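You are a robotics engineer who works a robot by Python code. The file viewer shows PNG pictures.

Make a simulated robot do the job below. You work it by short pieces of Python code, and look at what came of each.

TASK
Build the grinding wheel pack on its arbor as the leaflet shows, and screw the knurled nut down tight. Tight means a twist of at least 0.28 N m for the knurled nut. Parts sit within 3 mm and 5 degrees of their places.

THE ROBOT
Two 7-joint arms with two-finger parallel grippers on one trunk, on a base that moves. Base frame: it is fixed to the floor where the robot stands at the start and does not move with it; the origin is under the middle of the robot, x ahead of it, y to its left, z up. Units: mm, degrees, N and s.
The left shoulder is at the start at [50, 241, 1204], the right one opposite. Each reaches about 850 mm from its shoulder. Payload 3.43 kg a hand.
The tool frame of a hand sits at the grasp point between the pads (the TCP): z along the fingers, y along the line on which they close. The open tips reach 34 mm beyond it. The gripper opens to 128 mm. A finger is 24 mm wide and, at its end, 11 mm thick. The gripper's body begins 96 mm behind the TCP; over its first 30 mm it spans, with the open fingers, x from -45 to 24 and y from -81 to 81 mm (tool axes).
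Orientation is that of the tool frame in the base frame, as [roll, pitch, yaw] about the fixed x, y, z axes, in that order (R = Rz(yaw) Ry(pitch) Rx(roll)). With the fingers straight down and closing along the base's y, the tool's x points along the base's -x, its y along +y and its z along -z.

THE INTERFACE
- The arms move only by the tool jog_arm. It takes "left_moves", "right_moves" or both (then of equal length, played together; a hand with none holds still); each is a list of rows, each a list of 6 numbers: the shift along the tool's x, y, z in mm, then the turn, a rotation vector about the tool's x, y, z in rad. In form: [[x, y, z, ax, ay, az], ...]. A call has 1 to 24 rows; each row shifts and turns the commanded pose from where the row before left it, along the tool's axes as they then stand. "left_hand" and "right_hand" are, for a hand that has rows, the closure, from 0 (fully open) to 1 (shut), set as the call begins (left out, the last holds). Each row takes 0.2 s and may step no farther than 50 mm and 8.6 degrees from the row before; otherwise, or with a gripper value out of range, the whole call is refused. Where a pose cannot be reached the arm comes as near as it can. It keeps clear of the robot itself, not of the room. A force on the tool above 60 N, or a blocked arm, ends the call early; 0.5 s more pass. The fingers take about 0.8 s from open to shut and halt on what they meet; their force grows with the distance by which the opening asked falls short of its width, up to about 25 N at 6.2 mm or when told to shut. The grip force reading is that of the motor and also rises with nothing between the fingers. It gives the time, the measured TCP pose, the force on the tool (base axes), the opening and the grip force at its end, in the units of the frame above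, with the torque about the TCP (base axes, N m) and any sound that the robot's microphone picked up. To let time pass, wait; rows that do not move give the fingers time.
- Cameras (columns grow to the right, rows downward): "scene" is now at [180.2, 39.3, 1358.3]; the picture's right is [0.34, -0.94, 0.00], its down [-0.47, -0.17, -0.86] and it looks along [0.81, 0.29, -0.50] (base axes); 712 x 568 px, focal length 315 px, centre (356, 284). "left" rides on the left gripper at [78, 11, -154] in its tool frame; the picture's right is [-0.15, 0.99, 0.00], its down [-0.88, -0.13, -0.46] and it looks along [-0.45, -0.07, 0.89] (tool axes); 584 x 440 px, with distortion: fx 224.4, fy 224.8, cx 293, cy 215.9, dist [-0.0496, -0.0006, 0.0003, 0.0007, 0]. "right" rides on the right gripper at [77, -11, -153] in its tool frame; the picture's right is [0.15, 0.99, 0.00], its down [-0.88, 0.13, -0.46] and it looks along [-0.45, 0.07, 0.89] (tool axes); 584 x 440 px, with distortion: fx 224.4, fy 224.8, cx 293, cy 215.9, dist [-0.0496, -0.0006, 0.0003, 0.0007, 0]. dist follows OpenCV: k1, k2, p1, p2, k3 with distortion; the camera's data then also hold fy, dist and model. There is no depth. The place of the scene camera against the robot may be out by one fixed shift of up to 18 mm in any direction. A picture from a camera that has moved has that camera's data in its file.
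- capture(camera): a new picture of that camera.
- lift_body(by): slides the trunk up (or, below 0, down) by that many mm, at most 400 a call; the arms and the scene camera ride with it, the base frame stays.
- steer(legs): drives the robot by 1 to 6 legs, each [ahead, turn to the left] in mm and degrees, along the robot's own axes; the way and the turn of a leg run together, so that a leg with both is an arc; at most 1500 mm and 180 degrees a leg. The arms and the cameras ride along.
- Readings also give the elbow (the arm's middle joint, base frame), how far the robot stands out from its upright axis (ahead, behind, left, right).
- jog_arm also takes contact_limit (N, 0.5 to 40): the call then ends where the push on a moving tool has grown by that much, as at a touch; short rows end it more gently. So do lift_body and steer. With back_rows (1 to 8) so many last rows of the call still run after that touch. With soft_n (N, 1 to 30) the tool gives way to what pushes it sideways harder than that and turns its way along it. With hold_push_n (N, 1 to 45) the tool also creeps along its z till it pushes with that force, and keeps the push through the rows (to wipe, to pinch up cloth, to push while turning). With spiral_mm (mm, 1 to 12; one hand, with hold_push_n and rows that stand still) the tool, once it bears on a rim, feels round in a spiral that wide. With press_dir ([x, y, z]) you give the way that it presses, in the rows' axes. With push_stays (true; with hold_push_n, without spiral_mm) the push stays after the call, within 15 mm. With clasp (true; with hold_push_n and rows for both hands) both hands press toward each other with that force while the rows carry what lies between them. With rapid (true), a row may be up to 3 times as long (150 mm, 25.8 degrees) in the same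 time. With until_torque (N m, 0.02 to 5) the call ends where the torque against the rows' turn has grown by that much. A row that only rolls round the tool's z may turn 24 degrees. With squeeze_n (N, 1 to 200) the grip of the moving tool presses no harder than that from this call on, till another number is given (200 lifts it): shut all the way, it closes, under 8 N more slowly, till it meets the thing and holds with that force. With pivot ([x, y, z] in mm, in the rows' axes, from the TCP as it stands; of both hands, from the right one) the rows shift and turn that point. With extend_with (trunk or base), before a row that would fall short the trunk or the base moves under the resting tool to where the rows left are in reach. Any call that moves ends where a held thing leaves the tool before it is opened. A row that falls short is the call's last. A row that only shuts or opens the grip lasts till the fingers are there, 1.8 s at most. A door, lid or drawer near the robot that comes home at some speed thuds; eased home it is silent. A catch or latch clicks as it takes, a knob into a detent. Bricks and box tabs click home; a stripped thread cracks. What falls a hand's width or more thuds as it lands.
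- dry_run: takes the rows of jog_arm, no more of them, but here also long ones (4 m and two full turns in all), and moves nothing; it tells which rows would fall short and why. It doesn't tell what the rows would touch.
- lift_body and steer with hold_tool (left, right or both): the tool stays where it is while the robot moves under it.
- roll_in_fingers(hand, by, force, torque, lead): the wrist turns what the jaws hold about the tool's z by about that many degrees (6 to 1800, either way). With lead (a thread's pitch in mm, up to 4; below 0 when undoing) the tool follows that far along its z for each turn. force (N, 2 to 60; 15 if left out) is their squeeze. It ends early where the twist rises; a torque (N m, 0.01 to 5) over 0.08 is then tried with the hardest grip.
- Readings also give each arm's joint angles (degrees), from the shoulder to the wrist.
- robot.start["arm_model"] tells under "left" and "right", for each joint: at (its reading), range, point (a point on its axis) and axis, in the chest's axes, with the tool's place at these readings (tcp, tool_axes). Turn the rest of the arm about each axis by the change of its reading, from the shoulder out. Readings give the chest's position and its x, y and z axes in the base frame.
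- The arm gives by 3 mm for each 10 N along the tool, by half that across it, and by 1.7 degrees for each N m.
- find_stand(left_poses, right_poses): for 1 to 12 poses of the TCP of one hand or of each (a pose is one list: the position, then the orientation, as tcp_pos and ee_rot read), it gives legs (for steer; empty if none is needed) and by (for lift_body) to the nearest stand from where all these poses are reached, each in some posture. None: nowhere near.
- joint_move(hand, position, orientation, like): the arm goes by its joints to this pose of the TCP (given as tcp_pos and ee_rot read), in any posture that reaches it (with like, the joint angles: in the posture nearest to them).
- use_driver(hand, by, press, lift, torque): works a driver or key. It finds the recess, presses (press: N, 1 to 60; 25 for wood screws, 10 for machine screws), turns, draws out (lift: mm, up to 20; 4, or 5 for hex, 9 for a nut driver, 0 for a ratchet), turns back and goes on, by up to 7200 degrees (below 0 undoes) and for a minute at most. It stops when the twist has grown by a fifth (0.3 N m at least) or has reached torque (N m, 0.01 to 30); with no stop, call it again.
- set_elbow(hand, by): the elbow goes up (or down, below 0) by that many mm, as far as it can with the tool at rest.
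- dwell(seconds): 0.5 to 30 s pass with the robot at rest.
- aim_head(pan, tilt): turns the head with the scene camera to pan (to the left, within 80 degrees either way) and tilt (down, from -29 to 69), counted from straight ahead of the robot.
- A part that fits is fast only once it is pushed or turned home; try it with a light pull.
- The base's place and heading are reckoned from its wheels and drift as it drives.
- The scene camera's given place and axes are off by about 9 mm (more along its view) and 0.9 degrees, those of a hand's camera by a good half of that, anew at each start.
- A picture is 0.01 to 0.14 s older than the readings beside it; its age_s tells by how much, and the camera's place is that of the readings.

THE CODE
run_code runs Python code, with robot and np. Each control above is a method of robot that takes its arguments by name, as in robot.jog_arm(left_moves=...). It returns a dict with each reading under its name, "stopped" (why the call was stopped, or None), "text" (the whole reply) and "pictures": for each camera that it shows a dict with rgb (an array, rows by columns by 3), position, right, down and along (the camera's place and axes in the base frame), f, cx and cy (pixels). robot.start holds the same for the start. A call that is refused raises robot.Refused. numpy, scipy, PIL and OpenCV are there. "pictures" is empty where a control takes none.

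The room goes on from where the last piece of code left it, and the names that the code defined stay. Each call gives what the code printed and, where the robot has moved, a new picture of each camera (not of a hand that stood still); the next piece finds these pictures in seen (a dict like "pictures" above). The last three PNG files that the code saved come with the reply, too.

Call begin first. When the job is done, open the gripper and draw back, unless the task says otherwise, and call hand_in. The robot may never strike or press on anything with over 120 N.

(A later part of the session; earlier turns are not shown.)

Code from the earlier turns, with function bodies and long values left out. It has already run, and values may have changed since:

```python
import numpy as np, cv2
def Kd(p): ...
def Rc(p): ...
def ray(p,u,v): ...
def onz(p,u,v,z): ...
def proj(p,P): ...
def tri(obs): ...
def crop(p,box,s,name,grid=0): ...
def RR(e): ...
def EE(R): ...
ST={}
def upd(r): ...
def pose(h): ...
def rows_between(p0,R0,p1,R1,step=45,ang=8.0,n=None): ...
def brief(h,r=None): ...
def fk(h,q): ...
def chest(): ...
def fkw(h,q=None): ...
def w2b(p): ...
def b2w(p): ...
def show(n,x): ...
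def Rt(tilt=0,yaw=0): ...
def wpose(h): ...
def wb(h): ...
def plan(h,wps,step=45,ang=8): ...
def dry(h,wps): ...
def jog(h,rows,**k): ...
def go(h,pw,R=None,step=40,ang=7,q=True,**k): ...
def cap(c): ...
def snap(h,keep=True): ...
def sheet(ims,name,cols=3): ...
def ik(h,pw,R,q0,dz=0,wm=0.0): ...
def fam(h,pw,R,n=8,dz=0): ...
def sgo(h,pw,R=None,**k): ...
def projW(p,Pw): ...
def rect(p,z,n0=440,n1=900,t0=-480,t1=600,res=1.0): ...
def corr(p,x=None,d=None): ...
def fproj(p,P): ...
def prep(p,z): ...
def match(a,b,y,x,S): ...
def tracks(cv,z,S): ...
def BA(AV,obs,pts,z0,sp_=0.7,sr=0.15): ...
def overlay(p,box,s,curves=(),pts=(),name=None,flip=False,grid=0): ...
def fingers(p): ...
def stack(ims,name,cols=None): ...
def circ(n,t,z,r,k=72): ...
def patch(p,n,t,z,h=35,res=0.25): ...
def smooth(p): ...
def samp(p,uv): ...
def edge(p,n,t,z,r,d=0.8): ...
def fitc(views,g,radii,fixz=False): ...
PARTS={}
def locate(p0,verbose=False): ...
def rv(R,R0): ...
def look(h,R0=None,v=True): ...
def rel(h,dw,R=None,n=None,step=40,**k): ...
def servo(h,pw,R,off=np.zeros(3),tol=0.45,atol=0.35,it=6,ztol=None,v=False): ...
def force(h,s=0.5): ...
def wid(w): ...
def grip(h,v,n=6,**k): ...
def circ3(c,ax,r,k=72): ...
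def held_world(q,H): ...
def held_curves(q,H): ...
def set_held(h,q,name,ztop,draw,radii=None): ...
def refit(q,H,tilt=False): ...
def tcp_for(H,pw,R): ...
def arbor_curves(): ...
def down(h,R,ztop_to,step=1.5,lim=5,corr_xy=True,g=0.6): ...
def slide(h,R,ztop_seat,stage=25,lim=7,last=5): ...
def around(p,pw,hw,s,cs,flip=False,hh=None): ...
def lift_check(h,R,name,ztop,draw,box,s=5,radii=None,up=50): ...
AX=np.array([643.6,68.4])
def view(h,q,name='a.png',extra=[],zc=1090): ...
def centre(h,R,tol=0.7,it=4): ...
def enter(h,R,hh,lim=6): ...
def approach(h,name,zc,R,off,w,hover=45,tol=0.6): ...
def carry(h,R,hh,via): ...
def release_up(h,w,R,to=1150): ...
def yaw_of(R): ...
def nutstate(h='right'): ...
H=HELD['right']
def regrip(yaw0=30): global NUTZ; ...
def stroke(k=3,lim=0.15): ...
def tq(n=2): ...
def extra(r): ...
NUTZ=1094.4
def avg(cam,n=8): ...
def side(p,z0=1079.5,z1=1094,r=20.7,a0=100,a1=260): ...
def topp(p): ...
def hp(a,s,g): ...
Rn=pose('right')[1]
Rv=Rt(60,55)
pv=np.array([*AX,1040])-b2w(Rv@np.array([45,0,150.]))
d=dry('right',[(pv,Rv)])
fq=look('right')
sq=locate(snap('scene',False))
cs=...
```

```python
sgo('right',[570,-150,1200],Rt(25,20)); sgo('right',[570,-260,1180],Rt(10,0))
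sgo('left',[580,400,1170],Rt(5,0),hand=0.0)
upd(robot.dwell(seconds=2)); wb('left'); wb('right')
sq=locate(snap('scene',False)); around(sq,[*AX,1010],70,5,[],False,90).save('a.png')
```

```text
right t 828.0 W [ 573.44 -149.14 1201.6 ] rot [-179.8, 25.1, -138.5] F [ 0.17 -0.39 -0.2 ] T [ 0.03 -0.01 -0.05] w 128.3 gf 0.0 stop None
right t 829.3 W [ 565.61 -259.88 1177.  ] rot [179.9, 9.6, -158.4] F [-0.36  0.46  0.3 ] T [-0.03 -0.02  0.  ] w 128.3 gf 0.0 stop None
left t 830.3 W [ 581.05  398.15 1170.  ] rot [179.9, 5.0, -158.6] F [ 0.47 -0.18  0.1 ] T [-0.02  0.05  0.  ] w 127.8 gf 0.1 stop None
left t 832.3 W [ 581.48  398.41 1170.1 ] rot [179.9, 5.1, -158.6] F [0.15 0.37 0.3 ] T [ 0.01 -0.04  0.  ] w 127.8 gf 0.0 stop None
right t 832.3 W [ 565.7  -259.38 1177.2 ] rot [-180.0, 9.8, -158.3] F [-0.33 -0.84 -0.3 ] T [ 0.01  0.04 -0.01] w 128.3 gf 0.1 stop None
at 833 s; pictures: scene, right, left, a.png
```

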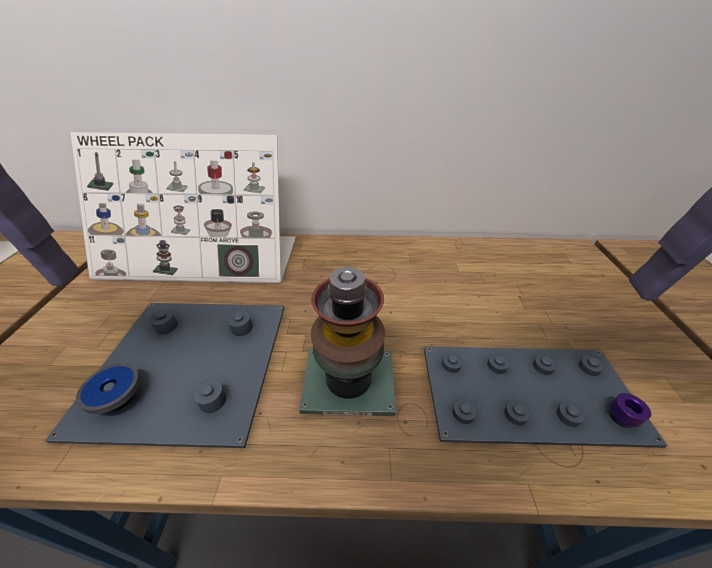

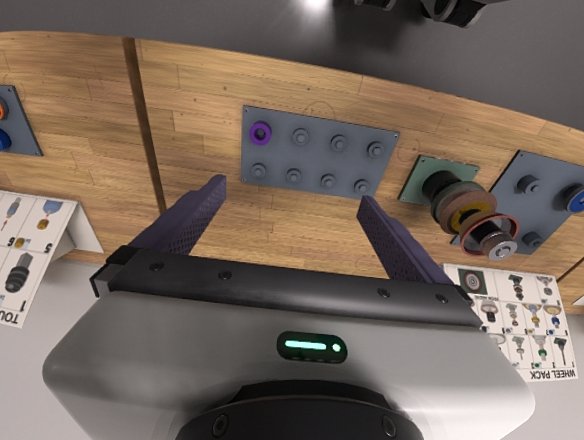

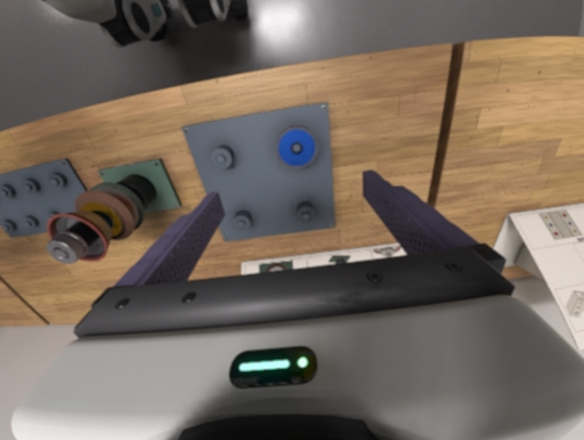

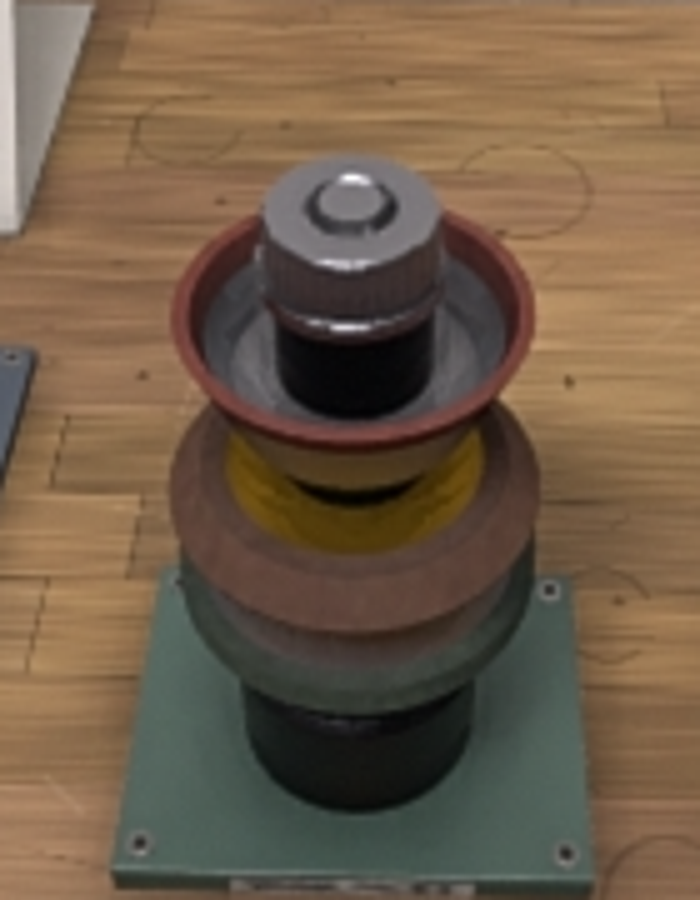

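Request:
hand_in()

```text
Handed in.
```

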